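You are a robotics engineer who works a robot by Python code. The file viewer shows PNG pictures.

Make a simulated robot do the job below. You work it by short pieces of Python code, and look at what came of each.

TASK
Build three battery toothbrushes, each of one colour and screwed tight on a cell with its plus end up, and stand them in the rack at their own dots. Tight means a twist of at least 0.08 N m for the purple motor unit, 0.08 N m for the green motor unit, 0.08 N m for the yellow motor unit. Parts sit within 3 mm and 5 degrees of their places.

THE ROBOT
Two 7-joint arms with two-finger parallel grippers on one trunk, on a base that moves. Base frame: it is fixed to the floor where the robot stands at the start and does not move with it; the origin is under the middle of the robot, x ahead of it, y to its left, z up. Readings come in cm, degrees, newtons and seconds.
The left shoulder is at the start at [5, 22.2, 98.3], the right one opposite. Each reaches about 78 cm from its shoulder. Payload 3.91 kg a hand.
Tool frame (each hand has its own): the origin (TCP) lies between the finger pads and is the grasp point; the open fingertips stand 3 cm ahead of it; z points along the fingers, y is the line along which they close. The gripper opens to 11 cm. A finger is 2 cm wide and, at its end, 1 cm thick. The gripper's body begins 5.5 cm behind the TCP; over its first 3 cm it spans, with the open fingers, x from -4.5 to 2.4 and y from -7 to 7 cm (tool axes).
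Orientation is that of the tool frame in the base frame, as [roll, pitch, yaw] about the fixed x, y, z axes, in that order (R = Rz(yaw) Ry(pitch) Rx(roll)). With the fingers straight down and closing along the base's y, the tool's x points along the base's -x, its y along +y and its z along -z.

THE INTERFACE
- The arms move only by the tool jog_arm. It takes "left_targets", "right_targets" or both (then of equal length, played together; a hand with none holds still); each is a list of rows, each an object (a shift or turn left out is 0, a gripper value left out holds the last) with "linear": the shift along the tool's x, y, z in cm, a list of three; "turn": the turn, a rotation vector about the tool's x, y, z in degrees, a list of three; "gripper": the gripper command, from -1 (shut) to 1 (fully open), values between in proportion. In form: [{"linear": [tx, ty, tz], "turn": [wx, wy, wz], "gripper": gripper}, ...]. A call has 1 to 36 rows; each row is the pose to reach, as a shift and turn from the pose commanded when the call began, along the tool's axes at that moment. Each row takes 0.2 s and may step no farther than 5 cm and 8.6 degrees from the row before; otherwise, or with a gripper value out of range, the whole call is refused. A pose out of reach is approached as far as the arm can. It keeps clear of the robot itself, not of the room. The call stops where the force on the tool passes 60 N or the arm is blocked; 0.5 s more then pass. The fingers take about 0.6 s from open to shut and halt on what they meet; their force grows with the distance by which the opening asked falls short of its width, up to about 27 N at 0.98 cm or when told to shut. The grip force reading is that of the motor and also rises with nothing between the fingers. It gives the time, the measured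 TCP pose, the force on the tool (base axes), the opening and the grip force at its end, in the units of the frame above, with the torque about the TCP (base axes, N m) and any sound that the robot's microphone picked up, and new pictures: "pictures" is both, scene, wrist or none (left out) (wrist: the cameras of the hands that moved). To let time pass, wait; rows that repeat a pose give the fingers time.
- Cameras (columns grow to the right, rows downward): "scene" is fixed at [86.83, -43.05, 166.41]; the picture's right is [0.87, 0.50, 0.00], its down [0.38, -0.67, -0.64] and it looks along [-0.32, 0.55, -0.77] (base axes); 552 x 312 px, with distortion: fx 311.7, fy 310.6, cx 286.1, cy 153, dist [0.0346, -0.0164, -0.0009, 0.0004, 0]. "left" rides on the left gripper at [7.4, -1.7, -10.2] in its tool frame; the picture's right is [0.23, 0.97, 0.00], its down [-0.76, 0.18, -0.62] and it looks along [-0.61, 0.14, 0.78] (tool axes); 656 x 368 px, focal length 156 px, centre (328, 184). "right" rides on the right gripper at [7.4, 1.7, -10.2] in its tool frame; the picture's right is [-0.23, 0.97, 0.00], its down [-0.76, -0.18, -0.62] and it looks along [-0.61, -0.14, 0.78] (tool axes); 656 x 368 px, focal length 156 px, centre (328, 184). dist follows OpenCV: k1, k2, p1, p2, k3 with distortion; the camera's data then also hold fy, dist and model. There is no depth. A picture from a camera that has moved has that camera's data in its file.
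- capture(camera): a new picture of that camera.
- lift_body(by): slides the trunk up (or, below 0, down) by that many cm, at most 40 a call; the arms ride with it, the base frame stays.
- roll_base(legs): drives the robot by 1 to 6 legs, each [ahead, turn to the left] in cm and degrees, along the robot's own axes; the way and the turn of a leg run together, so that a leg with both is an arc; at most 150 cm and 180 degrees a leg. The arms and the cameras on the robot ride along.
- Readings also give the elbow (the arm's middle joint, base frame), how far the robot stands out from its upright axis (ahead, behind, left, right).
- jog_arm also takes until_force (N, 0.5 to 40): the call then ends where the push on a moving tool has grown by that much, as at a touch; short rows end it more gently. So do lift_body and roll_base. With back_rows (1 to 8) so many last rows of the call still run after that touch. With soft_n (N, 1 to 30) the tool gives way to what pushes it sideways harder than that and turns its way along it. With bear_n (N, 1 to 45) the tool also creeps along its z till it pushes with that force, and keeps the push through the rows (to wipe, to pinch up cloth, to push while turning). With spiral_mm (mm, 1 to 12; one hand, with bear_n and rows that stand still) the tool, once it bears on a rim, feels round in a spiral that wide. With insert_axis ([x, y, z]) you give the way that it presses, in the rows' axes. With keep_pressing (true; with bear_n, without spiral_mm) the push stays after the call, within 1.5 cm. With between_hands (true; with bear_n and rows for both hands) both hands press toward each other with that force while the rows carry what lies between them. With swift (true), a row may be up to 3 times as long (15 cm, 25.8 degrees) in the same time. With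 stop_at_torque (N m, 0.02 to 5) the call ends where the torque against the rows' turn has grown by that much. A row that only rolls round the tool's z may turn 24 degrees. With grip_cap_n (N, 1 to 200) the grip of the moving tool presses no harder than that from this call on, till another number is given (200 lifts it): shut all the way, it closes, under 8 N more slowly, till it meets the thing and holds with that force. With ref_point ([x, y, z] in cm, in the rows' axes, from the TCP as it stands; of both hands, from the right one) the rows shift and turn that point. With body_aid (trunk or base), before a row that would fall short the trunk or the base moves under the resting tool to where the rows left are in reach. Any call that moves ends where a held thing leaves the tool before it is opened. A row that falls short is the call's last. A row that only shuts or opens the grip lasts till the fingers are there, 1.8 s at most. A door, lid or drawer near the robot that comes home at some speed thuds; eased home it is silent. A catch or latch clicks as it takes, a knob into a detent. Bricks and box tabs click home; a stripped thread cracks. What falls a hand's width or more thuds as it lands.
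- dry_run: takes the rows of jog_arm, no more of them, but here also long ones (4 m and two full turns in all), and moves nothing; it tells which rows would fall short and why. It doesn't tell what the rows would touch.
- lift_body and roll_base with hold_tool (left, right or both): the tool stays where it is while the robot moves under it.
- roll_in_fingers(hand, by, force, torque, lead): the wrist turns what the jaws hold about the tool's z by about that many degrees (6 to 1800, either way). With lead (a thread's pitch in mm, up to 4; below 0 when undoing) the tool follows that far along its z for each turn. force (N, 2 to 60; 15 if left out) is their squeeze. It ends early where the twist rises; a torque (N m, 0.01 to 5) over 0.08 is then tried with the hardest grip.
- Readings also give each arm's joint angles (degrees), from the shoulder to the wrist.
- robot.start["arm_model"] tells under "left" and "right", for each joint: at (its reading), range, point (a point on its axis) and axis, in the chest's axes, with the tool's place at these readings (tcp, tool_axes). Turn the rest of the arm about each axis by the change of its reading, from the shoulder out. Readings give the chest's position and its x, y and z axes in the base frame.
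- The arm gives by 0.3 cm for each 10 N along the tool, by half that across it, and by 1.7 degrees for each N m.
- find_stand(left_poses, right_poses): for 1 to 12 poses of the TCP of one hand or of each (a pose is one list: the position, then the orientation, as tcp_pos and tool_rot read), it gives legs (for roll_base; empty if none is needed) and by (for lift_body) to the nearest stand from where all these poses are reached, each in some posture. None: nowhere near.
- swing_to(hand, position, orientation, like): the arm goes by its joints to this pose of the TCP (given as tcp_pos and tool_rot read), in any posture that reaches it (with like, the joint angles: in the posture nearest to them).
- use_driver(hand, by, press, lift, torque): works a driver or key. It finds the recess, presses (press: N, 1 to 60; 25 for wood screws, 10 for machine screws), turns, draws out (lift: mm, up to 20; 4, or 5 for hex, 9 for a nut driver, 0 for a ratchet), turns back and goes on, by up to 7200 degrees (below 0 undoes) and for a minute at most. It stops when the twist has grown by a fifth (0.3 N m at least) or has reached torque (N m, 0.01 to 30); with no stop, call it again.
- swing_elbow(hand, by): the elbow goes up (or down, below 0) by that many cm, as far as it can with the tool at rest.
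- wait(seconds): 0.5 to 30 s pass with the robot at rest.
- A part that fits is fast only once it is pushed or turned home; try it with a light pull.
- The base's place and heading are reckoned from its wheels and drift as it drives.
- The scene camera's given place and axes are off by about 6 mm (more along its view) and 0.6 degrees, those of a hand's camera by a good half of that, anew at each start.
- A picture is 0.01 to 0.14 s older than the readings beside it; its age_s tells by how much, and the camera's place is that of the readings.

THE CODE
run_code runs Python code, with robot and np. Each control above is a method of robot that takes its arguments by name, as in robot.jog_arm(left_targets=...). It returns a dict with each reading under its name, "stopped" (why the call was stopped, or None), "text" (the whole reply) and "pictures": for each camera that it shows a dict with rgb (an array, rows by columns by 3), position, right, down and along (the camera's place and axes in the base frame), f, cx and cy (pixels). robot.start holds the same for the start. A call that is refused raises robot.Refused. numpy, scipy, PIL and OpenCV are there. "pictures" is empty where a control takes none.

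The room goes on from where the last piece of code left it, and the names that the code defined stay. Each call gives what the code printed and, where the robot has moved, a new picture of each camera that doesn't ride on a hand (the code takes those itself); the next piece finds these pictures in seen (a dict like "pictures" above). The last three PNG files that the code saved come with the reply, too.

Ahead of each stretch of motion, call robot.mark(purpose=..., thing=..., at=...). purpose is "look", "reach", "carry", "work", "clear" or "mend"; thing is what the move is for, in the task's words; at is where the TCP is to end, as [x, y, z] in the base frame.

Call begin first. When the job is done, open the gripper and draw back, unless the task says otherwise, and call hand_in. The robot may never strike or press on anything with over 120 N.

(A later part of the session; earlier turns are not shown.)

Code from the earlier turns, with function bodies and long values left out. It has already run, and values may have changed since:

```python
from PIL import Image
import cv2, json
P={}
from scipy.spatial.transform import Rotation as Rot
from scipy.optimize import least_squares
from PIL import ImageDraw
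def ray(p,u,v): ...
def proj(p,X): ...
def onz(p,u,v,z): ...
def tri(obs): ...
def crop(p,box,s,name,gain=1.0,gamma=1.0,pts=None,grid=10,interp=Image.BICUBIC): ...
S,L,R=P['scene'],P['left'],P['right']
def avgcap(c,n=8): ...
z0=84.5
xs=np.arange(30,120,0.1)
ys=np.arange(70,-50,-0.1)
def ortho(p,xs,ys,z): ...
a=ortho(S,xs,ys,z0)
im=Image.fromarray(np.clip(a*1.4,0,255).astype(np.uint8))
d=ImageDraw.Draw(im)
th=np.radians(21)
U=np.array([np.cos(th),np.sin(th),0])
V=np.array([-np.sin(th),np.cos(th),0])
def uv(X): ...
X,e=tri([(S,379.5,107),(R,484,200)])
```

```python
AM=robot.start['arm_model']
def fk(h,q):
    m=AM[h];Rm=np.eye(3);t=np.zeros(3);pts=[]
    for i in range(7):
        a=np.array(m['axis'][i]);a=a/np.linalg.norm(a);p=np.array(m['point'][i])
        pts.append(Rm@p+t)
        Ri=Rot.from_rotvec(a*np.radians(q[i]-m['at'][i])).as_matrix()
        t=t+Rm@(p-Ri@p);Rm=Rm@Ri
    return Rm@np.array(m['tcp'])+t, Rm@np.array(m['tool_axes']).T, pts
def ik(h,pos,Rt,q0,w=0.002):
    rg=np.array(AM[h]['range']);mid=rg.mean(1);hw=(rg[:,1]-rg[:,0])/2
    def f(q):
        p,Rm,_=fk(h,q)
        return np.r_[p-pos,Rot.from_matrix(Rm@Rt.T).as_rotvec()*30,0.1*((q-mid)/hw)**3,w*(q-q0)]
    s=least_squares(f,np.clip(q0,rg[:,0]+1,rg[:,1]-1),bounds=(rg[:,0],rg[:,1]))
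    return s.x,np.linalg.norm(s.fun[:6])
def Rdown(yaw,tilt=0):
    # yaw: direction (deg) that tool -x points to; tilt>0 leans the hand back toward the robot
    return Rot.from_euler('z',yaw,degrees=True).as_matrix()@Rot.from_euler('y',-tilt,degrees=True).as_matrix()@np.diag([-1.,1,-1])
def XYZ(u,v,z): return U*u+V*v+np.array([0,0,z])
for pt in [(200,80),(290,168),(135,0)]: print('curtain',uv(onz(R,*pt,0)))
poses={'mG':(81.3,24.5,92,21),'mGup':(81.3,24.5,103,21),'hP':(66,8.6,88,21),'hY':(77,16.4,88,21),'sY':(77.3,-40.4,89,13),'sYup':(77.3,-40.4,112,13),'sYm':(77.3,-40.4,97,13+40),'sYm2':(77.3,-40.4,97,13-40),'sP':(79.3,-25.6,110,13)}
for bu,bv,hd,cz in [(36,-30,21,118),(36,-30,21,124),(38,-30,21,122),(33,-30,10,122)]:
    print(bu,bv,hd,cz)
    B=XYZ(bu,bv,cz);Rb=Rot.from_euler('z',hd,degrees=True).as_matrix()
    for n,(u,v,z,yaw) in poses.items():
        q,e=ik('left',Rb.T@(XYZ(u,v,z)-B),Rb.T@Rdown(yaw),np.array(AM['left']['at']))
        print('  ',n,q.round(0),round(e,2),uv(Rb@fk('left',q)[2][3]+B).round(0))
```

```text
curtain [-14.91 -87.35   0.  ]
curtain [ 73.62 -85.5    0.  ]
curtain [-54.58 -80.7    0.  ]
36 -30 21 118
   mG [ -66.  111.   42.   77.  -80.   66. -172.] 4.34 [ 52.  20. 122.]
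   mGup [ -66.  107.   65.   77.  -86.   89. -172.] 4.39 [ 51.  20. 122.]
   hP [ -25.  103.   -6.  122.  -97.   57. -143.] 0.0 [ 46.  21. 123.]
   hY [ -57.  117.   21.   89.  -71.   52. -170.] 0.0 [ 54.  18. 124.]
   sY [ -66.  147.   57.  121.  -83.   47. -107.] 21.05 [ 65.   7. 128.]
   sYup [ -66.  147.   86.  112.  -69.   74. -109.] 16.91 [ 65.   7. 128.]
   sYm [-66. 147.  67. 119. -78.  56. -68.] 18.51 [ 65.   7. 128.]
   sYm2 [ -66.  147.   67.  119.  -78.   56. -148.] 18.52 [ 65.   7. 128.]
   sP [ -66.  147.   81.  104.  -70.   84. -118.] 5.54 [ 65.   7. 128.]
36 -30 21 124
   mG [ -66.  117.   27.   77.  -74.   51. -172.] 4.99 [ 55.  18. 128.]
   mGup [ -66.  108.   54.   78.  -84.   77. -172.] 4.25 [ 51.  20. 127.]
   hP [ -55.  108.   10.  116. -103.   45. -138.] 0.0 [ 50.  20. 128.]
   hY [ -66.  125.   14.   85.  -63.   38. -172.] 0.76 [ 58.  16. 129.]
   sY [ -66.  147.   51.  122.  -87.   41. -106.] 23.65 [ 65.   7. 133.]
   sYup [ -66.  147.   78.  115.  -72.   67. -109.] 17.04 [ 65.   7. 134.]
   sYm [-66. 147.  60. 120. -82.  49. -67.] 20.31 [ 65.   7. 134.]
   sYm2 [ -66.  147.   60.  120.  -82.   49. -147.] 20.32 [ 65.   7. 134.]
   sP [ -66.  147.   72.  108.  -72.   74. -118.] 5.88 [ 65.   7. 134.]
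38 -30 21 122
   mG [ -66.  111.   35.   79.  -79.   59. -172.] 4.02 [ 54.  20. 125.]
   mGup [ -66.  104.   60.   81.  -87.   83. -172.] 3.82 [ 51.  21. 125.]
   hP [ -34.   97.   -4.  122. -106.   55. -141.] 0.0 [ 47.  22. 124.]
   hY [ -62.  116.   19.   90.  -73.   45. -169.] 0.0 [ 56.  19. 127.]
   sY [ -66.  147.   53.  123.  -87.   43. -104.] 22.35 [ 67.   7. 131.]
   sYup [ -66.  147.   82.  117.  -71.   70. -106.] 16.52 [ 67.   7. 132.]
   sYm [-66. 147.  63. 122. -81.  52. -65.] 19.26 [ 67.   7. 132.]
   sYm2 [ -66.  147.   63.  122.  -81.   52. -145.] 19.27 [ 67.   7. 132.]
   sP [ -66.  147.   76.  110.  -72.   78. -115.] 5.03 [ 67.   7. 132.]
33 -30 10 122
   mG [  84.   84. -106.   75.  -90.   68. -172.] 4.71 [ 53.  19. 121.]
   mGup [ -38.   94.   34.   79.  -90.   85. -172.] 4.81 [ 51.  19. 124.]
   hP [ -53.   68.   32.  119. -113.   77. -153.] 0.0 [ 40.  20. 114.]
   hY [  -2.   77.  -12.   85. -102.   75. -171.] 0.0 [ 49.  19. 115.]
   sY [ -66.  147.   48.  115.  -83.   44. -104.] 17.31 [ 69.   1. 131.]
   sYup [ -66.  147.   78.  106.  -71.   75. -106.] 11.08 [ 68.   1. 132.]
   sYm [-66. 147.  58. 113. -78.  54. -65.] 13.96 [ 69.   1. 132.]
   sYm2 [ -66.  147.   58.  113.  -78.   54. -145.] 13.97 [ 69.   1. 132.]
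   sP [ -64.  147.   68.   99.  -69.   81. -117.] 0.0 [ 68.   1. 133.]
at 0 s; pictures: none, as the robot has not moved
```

```python
rng=np.random.default_rng(0)
def ikall(h,pos,Rt,n=10):
    rg=np.array(AM[h]['range']);out=[]
    for i in range(n):
        q0=rng.uniform(rg[:,0],rg[:,1])
        q,e=ik(h,pos,Rt,q0,w=0)
        mar=np.minimum(q-rg[:,0],rg[:,1]-q).min()
        if e<0.1 and not any(np.abs(q-o[0]).max()<8 for o in out): out.append((q,mar))
    return sorted(out,key=lambda o:-o[1])
import time;t=time.time()
for h,bu,bv,hd,cz in [('left',36,-25,21,120),('right',36,10,21,120)]:
    print(h,bu,bv,hd,cz)
    B=XYZ(bu,bv,cz);Rb=Rot.from_euler('z',hd,degrees=True).as_matrix()
    for n,(u,v,z,yaw) in poses.items():
        o=ikall(h,Rb.T@(XYZ(u,v,z)-B),Rb.T@Rdown(yaw),8)
        print('  ',n)
        for q,m in o[:4]: print('      ',q.round(0),round(m),uv(Rb@fk(h,q)[2][3]+B).round(0))
print(time.time()-t)
```

```text
left 36 -25 21 120
   mG
       [ 85.  -2. 100.  73. -88. -78. -72.] 21 [ 71.  -2. 117.]
       [-58. 136.   1.  73. -32.  46. 165.] 7 [ 60.  18. 130.]
       [  33.   48.   -8.   73. -134.  106.  172.] 0 [ 54.  19. 104.]
   mGup
       [ 93.  71. -90.  76.  90. -93.   4.] 22 [ 52.  25. 121.]
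       [105.  -1. 106.  76.  71.  79. 110.] 22 [ 70.  -2. 127.]
   hP
       [ 39.  82. -65. 125.  70. -73.  45.] 19 [ 45.  26. 116.]
       [115. -11. 147. 125.  98.  35.  75.] 0 [ 68.  -7. 131.]
   hY
       [ 98. -11. 126.  94.  83.  56. 101.] 12 [ 70.  -7. 123.]
       [ 96. -12. 122.  94. -94. -59. -79.] 11 [ 70.  -7. 122.]
       [-60. 125.  17.  94. 110. -44.  19.] 6 [ 57.  21. 127.]
       [-57. 147.  -7.  94. -26.  26. 172.] 0 [ 63.  14. 132.]
   sY
       [ 73. -17. -93.  56.  75. -83.  66.] 6 [ 68. -13. 112.]
       [  76.  -17.  -97.   56.  -99.   80. -113.] 6 [ 68. -14. 113.]
   sYup
       [108. -17. -92.  57. 109. -93.  66.] 6 [ 68. -13. 129.]
       [ 111.  -17.  -96.   57.  -67.   91. -115.] 6 [ 67. -13. 130.]
   sYm
       [ 87. -16. -94.  61.  88. -86. 109.] 7 [ 69. -13. 118.]
       [ 89. -16. -97.  61. -88.  83. -71.] 7 [ 69. -13. 119.]
   sYm2
   sP
       [109.  12. -97.  86. 108. -88.  65.] 27 [ 69.   1. 129.]
right 36 10 21 120
   mG
       [ 78. -18. -91.  47.  80. -84.  66.] 5 [ 68.  -1. 114.]
       [  81.  -19.  -96.   47.  -95.   82. -113.] 4 [ 68.  -1. 115.]
   mGup
       [ 94. -17. -93.  51.  96. -90.  68.] 6 [ 69.  -2. 122.]
   hP
       [  76.   18. -103.  115.   70.  -80.  100.] 29 [ 69. -20. 112.]
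       [  80.   17. -107.  115. -107.   76.  -79.] 29 [ 70. -19. 115.]
   hY
       [ 75.   2. -96.  79.  77. -81.  79.] 25 [ 70. -11. 112.]
       [  79.    1. -101.   79.  -99.   77. -100.] 24 [ 70. -11. 114.]
   sY
       [ 57.  75. -71.  80.  84. -76.  12.] 39 [ 49. -40. 115.]
       [ 87.  -0. 110.  80.  90.  70. 108.] 23 [ 71. -14. 118.]
       [  65.   75.  -81.   80.  -94.   74. -168.] 4 [ 50. -41. 116.]
   sYup
       [-24. 117.  18.  81. 116. -86.   8.] 29 [ 49. -38. 132.]
       [117.  -2. 103.  81.  61.  83. 114.] 21 [ 68. -13. 133.]
       [ 113.   -3.   97.   81. -113.  -88.  -68.] 20 [ 69. -13. 131.]
       [ 113.   76.  -97.   81.  -87.  105. -167.] 5 [ 49. -41. 123.]
   sYm
       [ 74.  79. -78.  84.  87. -86. -27.] 29 [ 49. -41. 118.]
       [100.  -1. 109.  84.  78.  72.  68.] 22 [ 70. -14. 124.]
       [  95.   -2.  104.   84.  -97.  -77. -113.] 21 [ 71. -13. 122.]
       [ 77.  79. -82.  84. -92.  85. 153.] 19 [ 49. -41. 119.]
   sYm2
       [  78.   79.  -83.   84.  -92.   85. -127.] 30 [ 49. -41. 119.]
       [ -42.  116.   13.   84.  -65.   62. -131.] 24 [ 51. -39. 129.]
       [ 97.  -2. 106.  84.  81.  75. 148.] 21 [ 71. -13. 123.]
       [ 95.  -2. 103.  84. -96. -77. -33.] 21 [ 71. -13. 122.]
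   sP
       [ -36.  124.   34.   98.  -64.   80. -147.] 23 [ 53. -36. 133.]
       [-36. 124.  33.  98. 116. -79.  33.] 23 [ 53. -36. 133.]
       [ 111.   66. -100.   98.  -80.   98. -141.] 17 [ 54. -39. 125.]
       [110.  66. -99.  98.  99. -98.  39.] 17 [ 54. -39. 124.]
28.570262908935547
at 0 s; pictures: none, as the robot has not moved
```

```python
print('sink foot',uv(onz(S,265,107,0)),'wall L',uv(onz(S,290,103,0)),'cart foot',uv(onz(S,207,143,0)),uv(onz(S,223,108,0)),'sink rim',uv(onz(S,262,40,80)))
poses={'mG':(81.3,24.5,90,21,15),'mGup':(81.3,24.5,103,21,15),'hdG':(81.3,8.4,90,21,0),'hP':(66,8.6,88,21,0),'hY':(77,16.4,88,21,0),'sY':(77.3,-40.4,89,13,0),'sYup':(77.3,-40.4,112,13,0),'sYm':(77.3,-40.4,97,13+45,0),'sYm2':(77.3,-40.4,97,13-45,0),'sP':(79.3,-25.6,110,13,0)}
q0=np.array([80,20,-90,80,85,-82,50.])
for bx,by,hd,cz in [(23,21,42,118),(25,22,41,116),(26,23,35,116)]:
    B=np.array([bx,by,cz]);Rb=Rot.from_euler('z',hd,degrees=True).as_matrix()
    print(bx,by,hd,cz,uv(B),'shoulder',uv(B+Rb@[5,-22.2,0]))
    for n,(u,v,z,yaw,tl) in poses.items():
        q,e=ik('right',Rb.T@(XYZ(u,v,z)-B),Rb.T@Rdown(yaw,tl),q0)
        print('  ',n,q.round(0),round(e,2),uv(Rb@fk('right',q)[2][3]+B).round(0))
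def rpy(Rm): return Rot.from_matrix(Rm).as_euler('xyz',degrees=True)
print(robot.find_stand(right_poses=[list(XYZ(u,v,z))+list(rpy(Rdown(yaw,tl))) for u,v,z,yaw,tl in poses.values()])['text'])
```

```text
sink foot [ 20.93 109.13   0.  ] wall L [ 39.74 116.83   0.  ] cart foot [-12.37  65.49   0.  ] [-11.44 102.89   0.  ] sink rim [31.03 71.97 80.  ]
23 21 42 118 [ 29.    11.36 118.  ] shoulder [ 41.62  -7.57 118.  ]
   mG [ 80.  17. -93.  77.  67. -80.  85.] 0.0 [ 71.  -3. 113.]
   mGup [ 95.  18. -91.  80.  80. -90.  83.] 0.0 [ 71.  -4. 121.]
   hdG [ 79.  44. -91.  92.  82. -81.  69.] 0.0 [ 69. -18. 114.]
   hP [ 72.  48. -94. 123.  71. -83.  98.] 0.0 [ 68. -20. 111.]
   hY [ 77.  32. -93.  90.  79. -81.  81.] 0.0 [ 71. -11. 112.]
   sY [ 73.  97. -97.  73.  99. -68.   3.] 0.0 [ 51. -36. 118.]
   sYup [  86.   95.  -59.   70.   81. -115.    2.] 0.0 [ 51. -36. 119.]
   sYm [ 81. 101. -87.  76.  93. -84. -41.] 0.0 [ 49. -37. 119.]
   sYm2 [ 80. 101. -87.  76.  93. -84.  49.] 0.0 [ 49. -37. 119.]
   sP [  94.   90.  -73.   93.   91. -111.   32.] 0.0 [ 54. -35. 119.]
25 22 41 116 [ 31.22  11.58 116.  ] shoulder [ 43.51  -7.57 116.  ]
   mG [ 82.  17. -93.  83.  68. -83.  89.] 0.0 [ 73.  -4. 112.]
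   mGup [ 98.  17. -91.  84.  82. -91.  86.] 0.0 [ 73.  -4. 120.]
   hdG [ 81.  45. -91.  98.  83. -83.  73.] 0.0 [ 71. -18. 113.]
   hP [ 75.  47. -94. 128.  73. -85. 102.] 0.0 [ 70. -20. 110.]
   hY [ 79.  32. -93.  96.  80. -83.  85.] 0.0 [ 73. -12. 111.]
   sY [ 76. 101. -95.  79.  97. -72.   4.] 0.0 [ 50. -37. 117.]
   sYup [  64.   99.  -39.   73.   87. -115.    3.] 0.0 [ 51. -36. 119.]
   sYm [ 82. 104. -84.  81.  92. -88. -40.] 0.0 [ 49. -37. 117.]
   sYm2 [ 81. 104. -84.  81.  93. -88.  50.] 0.0 [ 49. -37. 117.]
   sP [  96.   91.  -71.   96.   93. -115.   34.] 0.0 [ 55. -35. 117.]
26 23 35 116 [ 32.52  12.15 116.  ] shoulder [ 42.74  -8.18 116.  ]
   mG [ 82.   9. -94.  80.  68. -83.  87.] 0.0 [ 72.  -4. 112.]
   mGup [ 98.  10. -90.  81.  83. -91.  85.] 0.0 [ 72.  -4. 120.]
   hdG [ 82.  37. -92.  95.  83. -84.  72.] 0.0 [ 71. -18. 112.]
   hP [ 76.  41. -95. 126.  73. -85. 101.] 0.0 [ 69. -20. 110.]
   hY [ 79.  24. -93.  93.  80. -83.  84.] 0.0 [ 72. -12. 111.]
   sY [ 75.  94. -92.  78.  95. -74.   5.] 0.0 [ 50. -37. 116.]
   sYup [  15.  105.   -6.   73.  101. -104.    3.] 0.01 [ 50. -36. 124.]
   sYm [ 82.  97. -83.  81.  91. -89. -39.] 0.0 [ 49. -37. 116.]
   sYm2 [ 82.  97. -83.  81.  91. -89.  51.] 0.0 [ 49. -37. 116.]
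   sP [ 100.   84.  -76.   95.   93. -114.   34.] 0.0 [ 55. -35. 117.]
legs: [[0.0, 26.6], [33.54, 0.0], [0.0, 33.4]]
by: 10.0
at 0 s; pictures: scene
```

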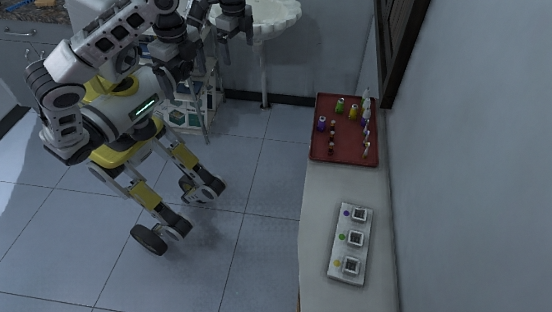

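```python
def show(r,h='right'):
    print('t',r['clock'],'stop',r['stopped'],'|pos',r[h+'_tcp_pos'],'uv',uv(np.array(r[h+'_tcp_pos'])),'rot',r[h+'_tool_rot'],'F',r[h+'_ft_force'],'M',r[h+'_moment'],'w',r[h+'_gripper_width'],'gf',r[h+'_grip_force'],'q',r[h+'_joint angles'])
robot.mark(purpose='reach',thing='purple handle',at=[48.3,43.8,119.3])
r=robot.roll_base(legs=[[0,42],[31.2,0]])
print(r['text'])
LOG={}
def snap(name,r,cam='right'):
    p=robot.capture(camera=cam)['pictures'][cam]
    p['tcp']=np.array(r[cam+'_tcp_pos']);p['rot']=np.array(r[cam+'_tool_rot']);p['w']=r[cam+'_gripper_width']
    LOG[name]=p;return p
p=snap('a0',r);crop(p,(0,0,656,368),2,'r.png',gain=1.4,gamma=0.8,grid=50)
p=snap('l0',r,'left');crop(p,(0,0,656,368),2,'l.png',gain=1.2,gamma=0.8,grid=50)
```

```text
clock: 4.1
left_tcp_pos: [31.91, 60.29, 114.09]
left_tool_rot: [-179.9, 0.2, -138.4]
left_ft_force: [0.2, 0.0, 0.5]
left_moment: [0.06, -0.02, -0.04]
left_gripper_width: 10.97
left_grip_force: 0.0
left_joint angles: [-10.7, 142.0, 47.9, 89.6, -35.1, 109.3, -142.0]
left_elbow: [5.28, 57.36, 122.08]
right_tcp_pos: [48.8, 43.69, 119.26]
right_tool_rot: [180.0, 0.0, -138.5]
right_ft_force: [0.0, -0.9, -0.5]
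right_moment: [0.05, 0.02, -0.01]
right_gripper_width: 11.01
right_grip_force: 0.0
right_joint angles: [152.2, 0.3, -107.7, 52.8, -29.4, 115.2, -123.3]
right_elbow: [51.62, 18.29, 124.77]
trunk travel left (down, up): [-22.5, 25.7]
robot x, y, heading: [23.5, 20.74, 41.6]
stands out: [38.8, 29.3, 46.8, 29.3]
chest position: [23.23, 20.79, 98.32]
chest axes: [[0.7481, 0.6635, 0.0004], [-0.6635, 0.7481, 0.0], [-0.0003, -0.0003, 1.0]]
at 4 s; pictures: scene, r.png, l.png
```

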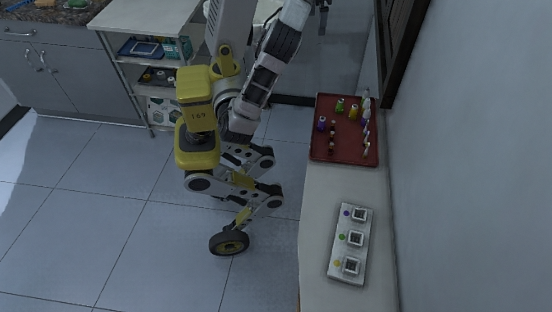

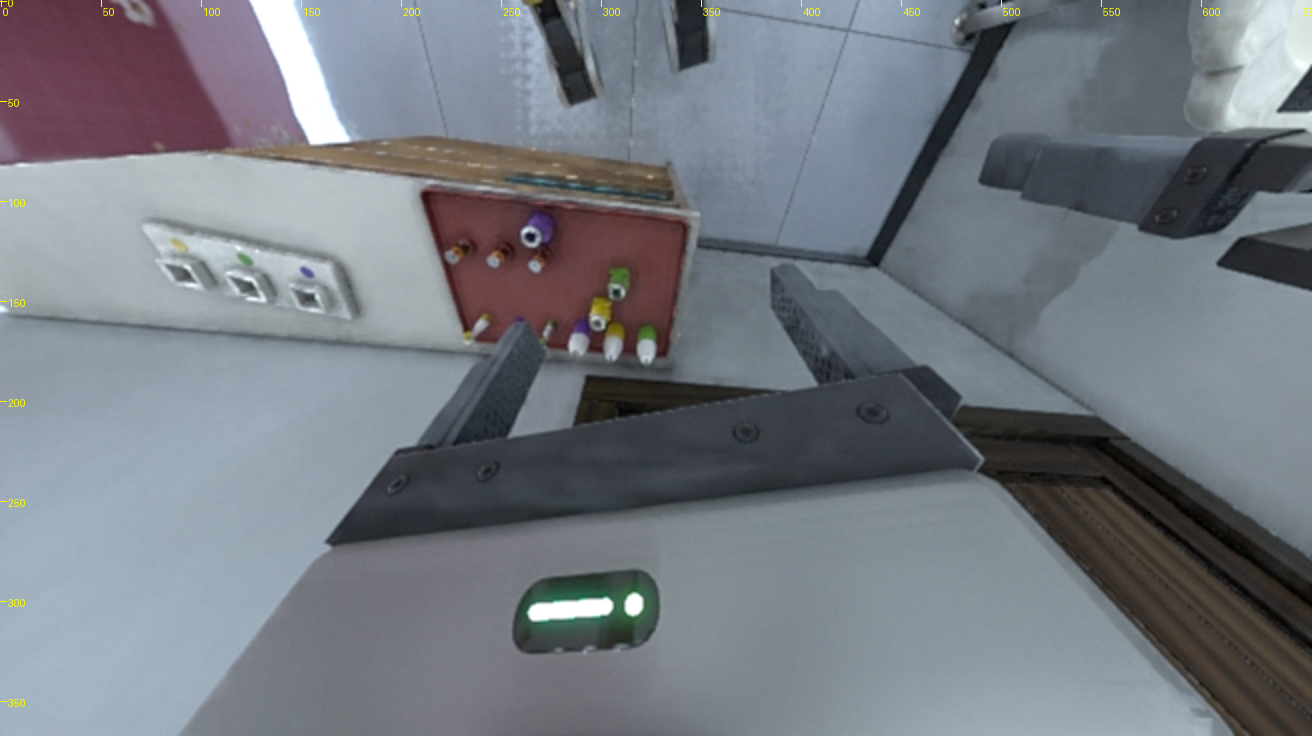

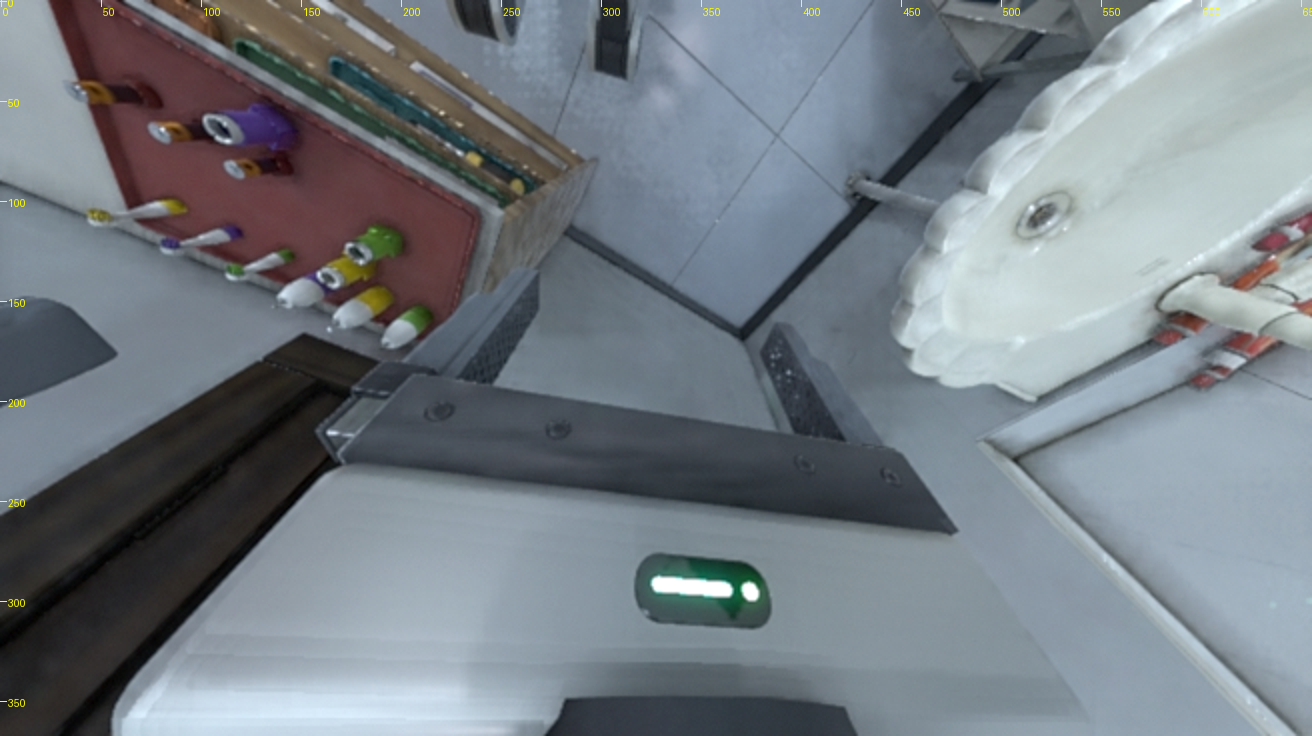

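```python
a0=LOG['a0'];l0=LOG['l0']
a0['rgb']=avgcap('right')['rgb'];l0['rgb']=avgcap('left')['rgb']
crop(a0,(205,85,355,200),8,'r.png',gain=1.4,gamma=0.8)
crop(l0,(20,25,230,185),6,'l.png',gain=1.3,gamma=0.8)
crop(a0,(65,100,185,165),10,'s.png',gain=1.2,gamma=1)
```

```text
at 4 s; pictures: r.png, l.png, s.png
```

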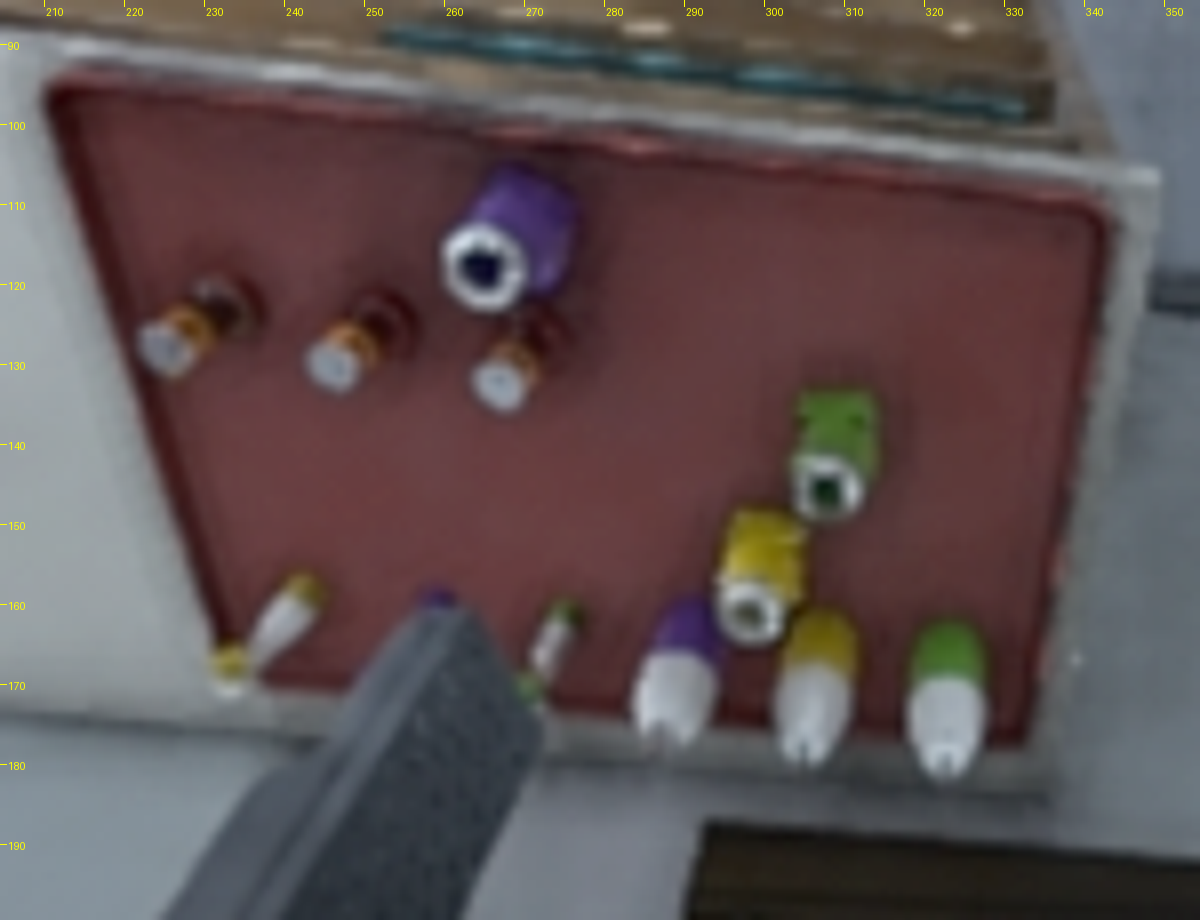

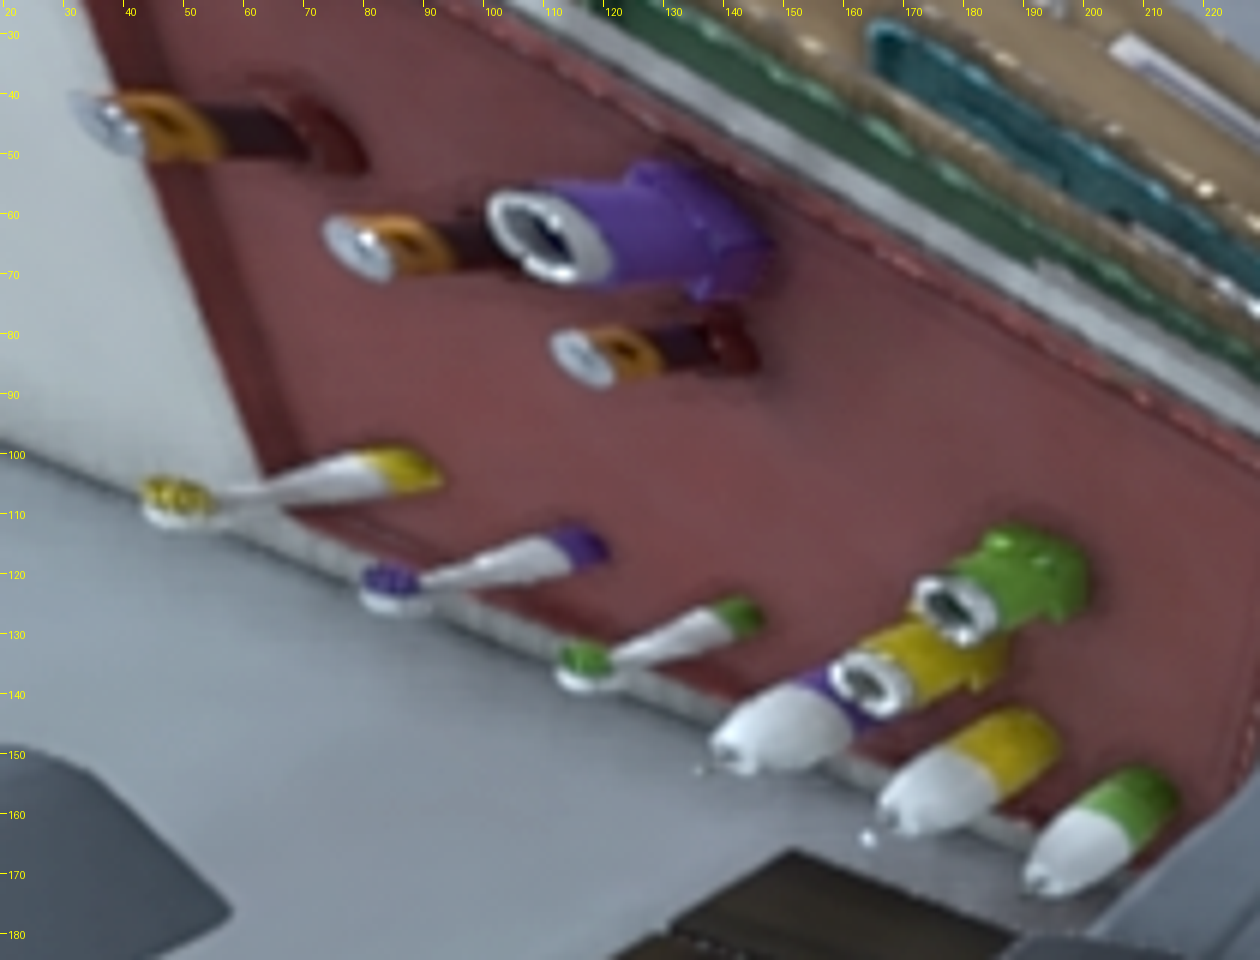

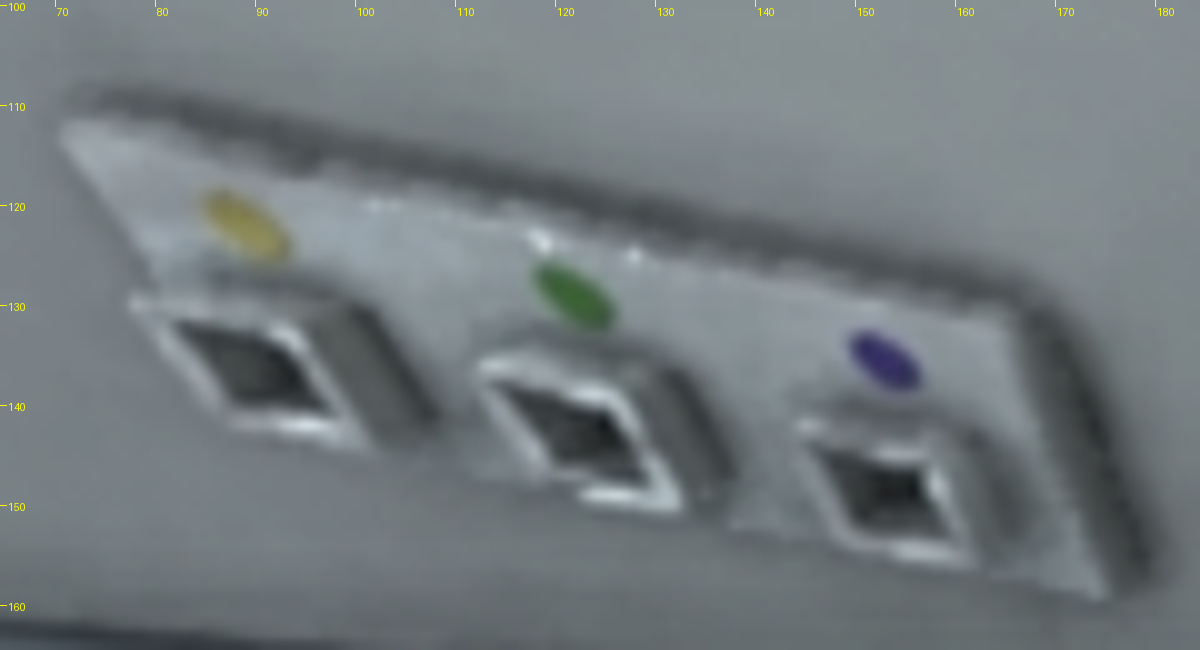

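```python
obs0=dict(hP=((265,117.7),(108.5,63.3)),hG=((307.8,145.6),(177.7,125.4)),hY=((298,161),(163.5,138.3)),
 c3=((225.3,128),(36.5,45)),c2=((246,130.5),(78.5,66)),c1=((266.7,132.3),(115.7,84.2)),
 mP=((286.7,180),(135.7,152.7)),mY=((304.6,181.5),(164,164.2)),
 hdY=((233.3,168.5),(48,108.3)),frame=((292.3,187.3),(151.5,165.7)))
for n,(a,b) in obs0.items():
    X,e=tri([(a0,*a),(l0,*b)]);print(n,X,uv(X),e)
for n,a,b in [('dotY',(89,122.2),(336.3,262.6)),('dotG',(122,129),(341.4,236.3)),('dotP',(153,135.6),(345.8,212.7))]:
    X,e=tri([(a0,*a),(S,*b)]);print(n,X,uv(X),e)
B=np.array([23.23,20.79,120]);Rb=Rot.from_euler('z',41.6,degrees=True).as_matrix()
qa=np.array(r['right_joint angles'])
qb,e=ik('right',Rb.T@(XYZ(64,8.6,101)-B),Rb.T@Rdown(21),q0);print(qb,e)
for s in np.linspace(0,1,11):
    p,Rm,pts=fk('right',qa+(qb-qa)*s);print(round(s,1),uv(Rb@(p+3*Rm[:,2])+B),'elbow',uv(Rb@pts[3]+B),'z',uv(Rb@Rm[:,2]))
```

```text
hP [59.44 31.86 89.05] [66.91  8.44 89.05] [array([0.8, 1.4]), array([-1.3, -2.5])]
hG [61.22 44.12 88.86] [72.96 19.25 88.86] [array([0.4, 0.9]), array([-0.3, -1.2])]
hY [67.19 43.56 88.76] [78.33 16.59 88.76] [array([0.4, 0.8]), array([-0.3, -1.2])]
c3 [67.61 23.02 87.75] [71.36 -2.74 87.75] [array([0.9, 1.3]), array([-1.9, -2.7])]
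c2 [65.7  27.96 87.74] [71.35  2.56 87.74] [array([0.8, 1.2]), array([-1.4, -2.3])]
c1 [63.45 33.01 87.96] [71.07  8.08 87.96] [array([0.7, 1.3]), array([-1. , -2.2])]
mP [72.71 42.52 92.01] [83.12 13.63 92.01] [array([0. , 0.1]), array([-0. , -0.1])]
mY [70.74 47.52 92.03] [83.07 19.02 92.03] [array([0.1, 0.3]), array([-0.1, -0.4])]
hdY [78.64 27.22 89.38] [83.18 -2.77 89.38] [array([0.7, 1.1]), array([-1.1, -2. ])]
frame [76.56 45.4  89.94] [87.74 14.95 89.94] [array([0.2, 0.5]), array([-0.1, -0.7])]
dotY [ 83.71 -10.55  85.98] [ 74.37 -39.84  85.98] [array([-1.4, -1.9]), array([ 1.8, -0.2])]
dotG [81.92 -3.21 85.94] [ 75.33 -32.36  85.94] [array([-1. , -1.5]), array([ 1.4, -0.2])]
dotP [80.12  4.1  85.98] [ 76.27 -24.89  85.98] [array([-0.7, -1.3]), array([ 1.3, -0.2])]
[ 90.56  47.92 -90.62 131.23  90.15 -89.6  103.92] 0.00148146655098079
0.0 [ 61.05  23.23 137.88] elbow [ 54.52  -1.25 146.05] z [-0. -0. -1.]
0.1 [ 58.99  29.73 135.32] elbow [ 57.91  -2.6  144.42] z [-0.26  0.3  -0.92]
0.2 [ 56.9   34.92 135.98] elbow [ 60.99  -4.07 142.36] z [-0.48  0.55 -0.68]
0.3 [ 57.31  38.54 138.41] elbow [ 63.71  -5.65 139.93] z [-0.55  0.75 -0.35]
0.4 [ 61.12  40.6  140.01] elbow [ 65.99  -7.36 137.21] z [-0.43  0.9  -0.06]
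0.5 [ 67.28  41.01 138.28] elbow [ 67.79  -9.19 134.3 ] z [-0.17  0.98  0.06]
0.6 [ 73.34  39.48 132.13] elbow [ 69.07 -11.15 131.28] z [ 0.12  0.99 -0.02]
0.7 [ 76.67  35.56 122.41] elbow [ 69.81 -13.21 128.26] z [ 0.31  0.9  -0.29]
0.8 [ 75.76  28.9  111.58] elbow [ 70.03 -15.36 125.34] z [ 0.34  0.7  -0.63]
0.9 [ 70.9   19.65 102.67] elbow [ 69.75 -17.58 122.62] z [ 0.21  0.39 -0.9 ]
1.0 [64.   8.6 98. ] elbow [ 68.99 -19.84 120.19] z [-0. -0. -1.]
at 4 s; pictures: none, as the robot has not moved
```

```python
ST={'r':r}
def cur():
    r=ST['r'];return np.array(r['right_tcp_pos']),Rot.from_euler('xyz',r['right_tool_rot'],degrees=True).as_matrix()
def g_of(w): return float(np.clip(w/11*2-1,-1,1))
def mkrows(wps,vmax=4.0,amax=7.5,blend=3.0,ramp=(2,3),w=None,wspan=(0,0.7),start=None):
    p0,R0=start if start is not None else cur()
    Ps=[p0]+[np.array(a,float) for a,b in wps];Rs=[R0]
    for a,b in wps: Rs.append(Rs[-1] if b is None else b)
    K=np.array([np.r_[R0.T@(p-p0),np.degrees(Rot.from_matrix(R0.T@Rm).as_rotvec())] for p,Rm in zip(Ps,Rs)])
    pts=[K[0]]
    for i in range(1,len(K)-1):
        la=np.linalg.norm((K[i]-K[i-1])[:3]);lb=np.linalg.norm((K[i+1]-K[i])[:3])
        A=K[i]+(K[i-1]-K[i])*min(.5,blend/max(la,1e-6));Bq=K[i]+(K[i+1]-K[i])*min(.5,blend/max(lb,1e-6))
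        for t in np.linspace(0,1,12): pts.append((1-t)**2*A+2*t*(1-t)*K[i]+t*t*Bq)
    pts.append(K[-1]);pts=np.array(pts);D=np.diff(pts,axis=0)
    s=np.r_[0,np.cumsum(np.maximum(np.maximum(np.linalg.norm(D[:,:3],axis=1)/vmax,np.linalg.norm(D[:,3:],axis=1)/amax),1e-9))]
    n=1
    while True:
        sp=np.array([min(1,(i+1)/(ramp[0]+1),(n-i)/(ramp[1]+1)) for i in range(n)])
        if sp.sum()>=s[-1]: break
        n+=1
    ss=np.cumsum(sp)/sp.sum()*s[-1];rows=[]
    w0=ST.get('w',11)
    for i,x in enumerate(ss):
        k=[float(np.interp(x,s,pts[:,j])) for j in range(6)]
        row={'linear':k[:3],'turn':k[3:]}
        if w is not None:
            f=np.clip(((i+1)/n-wspan[0])/(wspan[1]-wspan[0]),0,1);row['gripper']=g_of(w0+(w-w0)*f)
        rows.append(row)
    return rows
def jog(rows,**kw):
    r=robot.jog_arm(right_targets=rows,**kw);ST['r']=r;show(r)
    for row in rows:
        if 'gripper' in row: ST['w']=(row['gripper']+1)*5.5
    for ln in r['text'].split('\n'):
        if not ln.startswith(('left_','right_','clock','trunk','robot x','stands','chest','pictures')): print('   >',ln)
    return r
def go(wps,jk={},**kw): return jog(mkrows(wps,**kw),**jk)
robot.mark(purpose='reach',thing='purple handle',at=[48.8,43.7,119.3])
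r=robot.lift_body(by=22,hold_tool='right');ST['r']=r;show(r);print(r['right_elbow'],r['chest position'])
rows=mkrows([(XYZ(66,8.5,98),Rdown(21))],w=6);print(len(rows));print(robot.dry_run(right_targets=rows)['text'])
rows=mkrows([(XYZ(66,8.5,98),Rdown(21)),(XYZ(78,-40,95),Rdown(-7))],w=6);print(len(rows));print(robot.dry_run(right_targets=rows)['text'])
```

```text
t 7.8 stop None |pos [48.77, 43.63, 119.07] uv [ 61.17  23.25 119.07] rot [180.0, 0.0, -138.5] F [-0.2, -0.7, -0.2] M [-0.03, 0.03, 0.02] w 11.01 gf 0.1 q [144.1, 10.6, -115.2, 99.5, -37.8, 75.8, -110.6]
[57.77, 16.87, 143.8] [23.44, 20.82, 120.14]
10
every row is in reach
22
every row is in reach
at 8 s; pictures: scene
```

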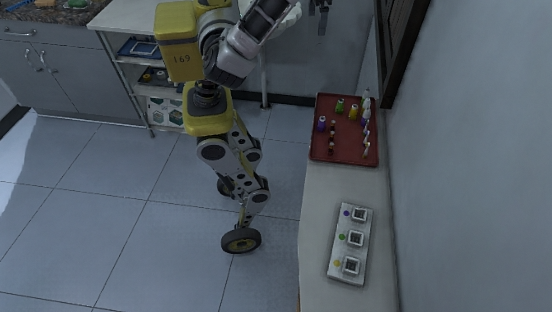

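```python
T=XYZ(66.5,8.5,97)
robot.mark(purpose='reach',thing='purple handle',at=list(T))
r=go([(T,Rdown(21))],w=5.5)
def snap(name,n=6):
    r=ST['r'];p=avgcap('right',n)
    p['tcp']=np.array(r['right_tcp_pos']);p['rot']=np.array(r['right_tool_rot']);p['w']=r['right_gripper_width']
    LOG[name]=p;return p
p=snap('a1');crop(p,(0,0,656,368),2,'r.png',gain=1.4,gamma=0.8,grid=50)
crop(p,(220,70,440,230),6,'s.png',gain=1.4,gamma=0.8)
print({k:v for k,v in p.items() if k!='rgb'})
```

```text
t 10.2 stop None |pos [59.03, 31.75, 96.97] uv [66.49  8.49 96.97] rot [-179.8, -0.1, -159.0] F [-0.8, -0.8, -0.1] M [0.01, -0.02, 0.01] w 5.5 gf 0.1 q [118.5, 38.1, -131.2, 126.3, -83.8, 59.5, -81.0]
   > right joints allow a turn about the tool's z of: [250.0, -90.0]
{'position': array([ 51.52,  30.72, 107.36]), 'right': array([-0.14,  0.99, -0.  ]), 'down': array([0.77, 0.11, 0.62]), 'along': array([ 0.62,  0.08, -0.78]), 'f': 156.3, 'cx': 328.0, 'cy': 184.0, 'age_s': 0.106, 'tcp': array([59.03, 31.75, 96.97]), 'rot': array([-179.8,   -0.1, -159. ]), 'w': 5.5}
at 10 s; pictures: scene, r.png, s.png
```

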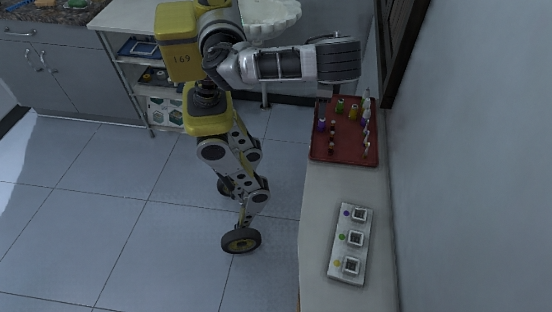

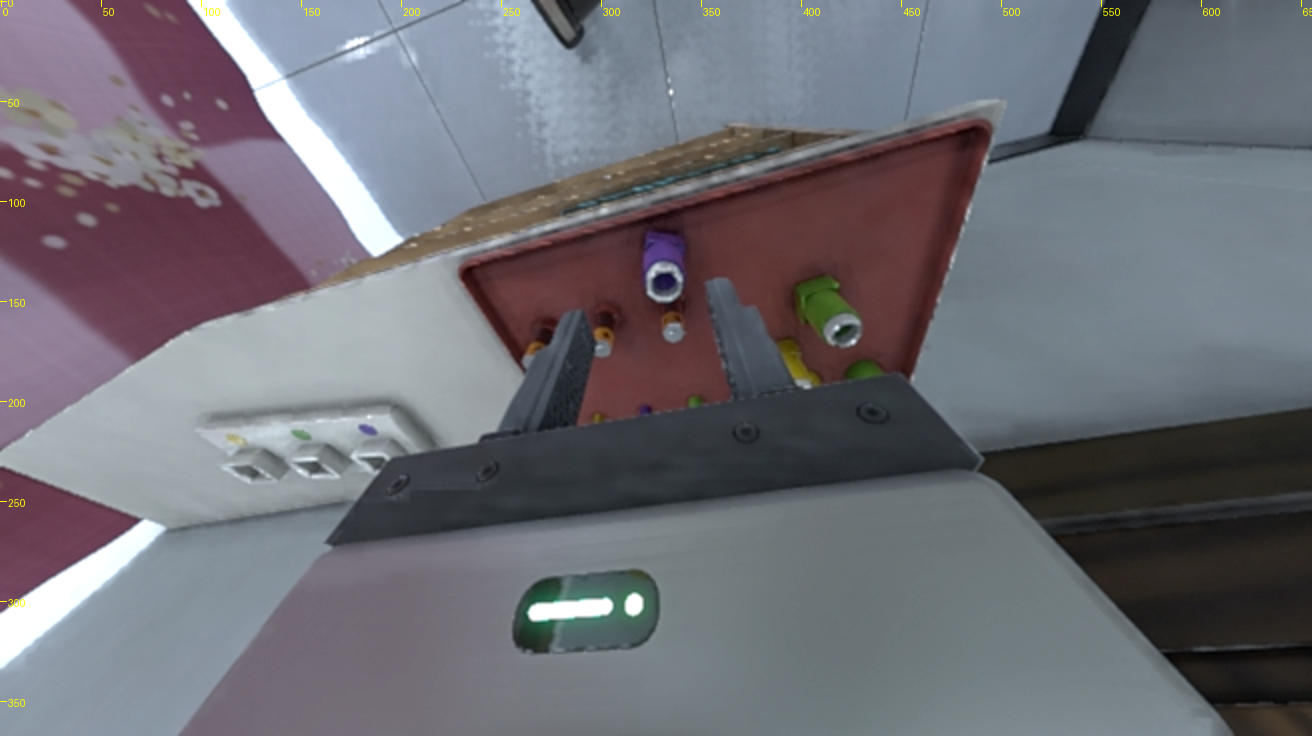

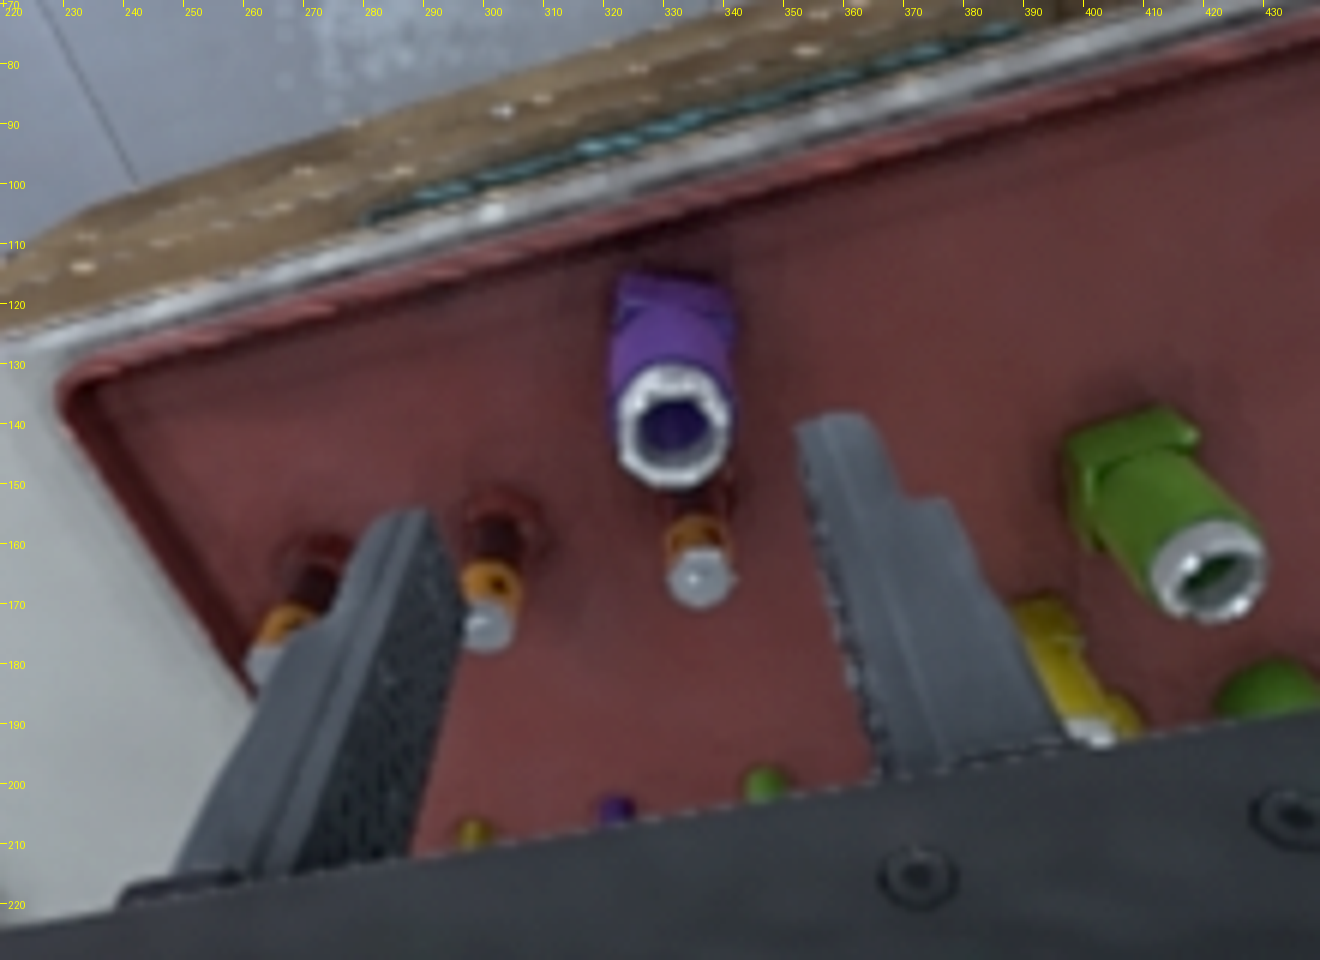

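```python
a1=LOG['a1']
crop(a1,(310,105,355,180),16,'s.png',gain=1.5,gamma=0.75,grid=5)
crop(a1,(380,130,440,200),16,'r.png',gain=1.5,gamma=0.75,grid=5)
crop(a1,(90,195,225,250),10,'l.png',gain=1.2,gamma=1,grid=5)
for n,a,b in [('hP',(265,117.7),(331.6,141.6)),('hG',(307.8,145.6),(421.4,165.2)),('c1',(266.7,132.3),(336.2,166)),('c2',(246,130.5),(300.2,173.8)),('dotY',(89,122.2),(117.3,219.5)),('dotG',(122,129),(150.3,217)),('dotP',(153,135.6),(183.3,214.3))]:
    X,e=tri([(a0,*a),(a1,*b)]);print(n,X,uv(X),e)
```

```text
hP [58.4  32.02 91.09] [65.99  8.97 91.09] [array([-0.1,  0.2]), array([ 0.1, -0.6])]
hG [60.28 43.76 90.45] [71.95 19.25 90.45] [array([ 0., -0.]), array([-0. ,  0.1])]
c1 [61.96 33.16 90.34] [69.73  8.75 90.34] [array([ 0. , -0.1]), array([-0. ,  0.1])]
c2 [63.8  28.59 90.49] [69.8   3.83 90.49] [array([ 0.4, -0.2]), array([-0.6,  0.6])]
dotY [83.89 -9.97 86.32] [ 74.74 -39.37  86.32] [array([0.2, 0.2]), array([-0.3, -0.2])]
dotG [82.15 -2.76 86.21] [ 75.7  -32.02  86.21] [array([0.3, 0.3]), array([-0.5, -0.3])]
dotP [80.4   4.4  86.13] [ 76.64 -24.7   86.13] [array([0.2, 0.2]), array([-0.4, -0.2])]
at 10 s; pictures: s.png, r.png, l.png
```

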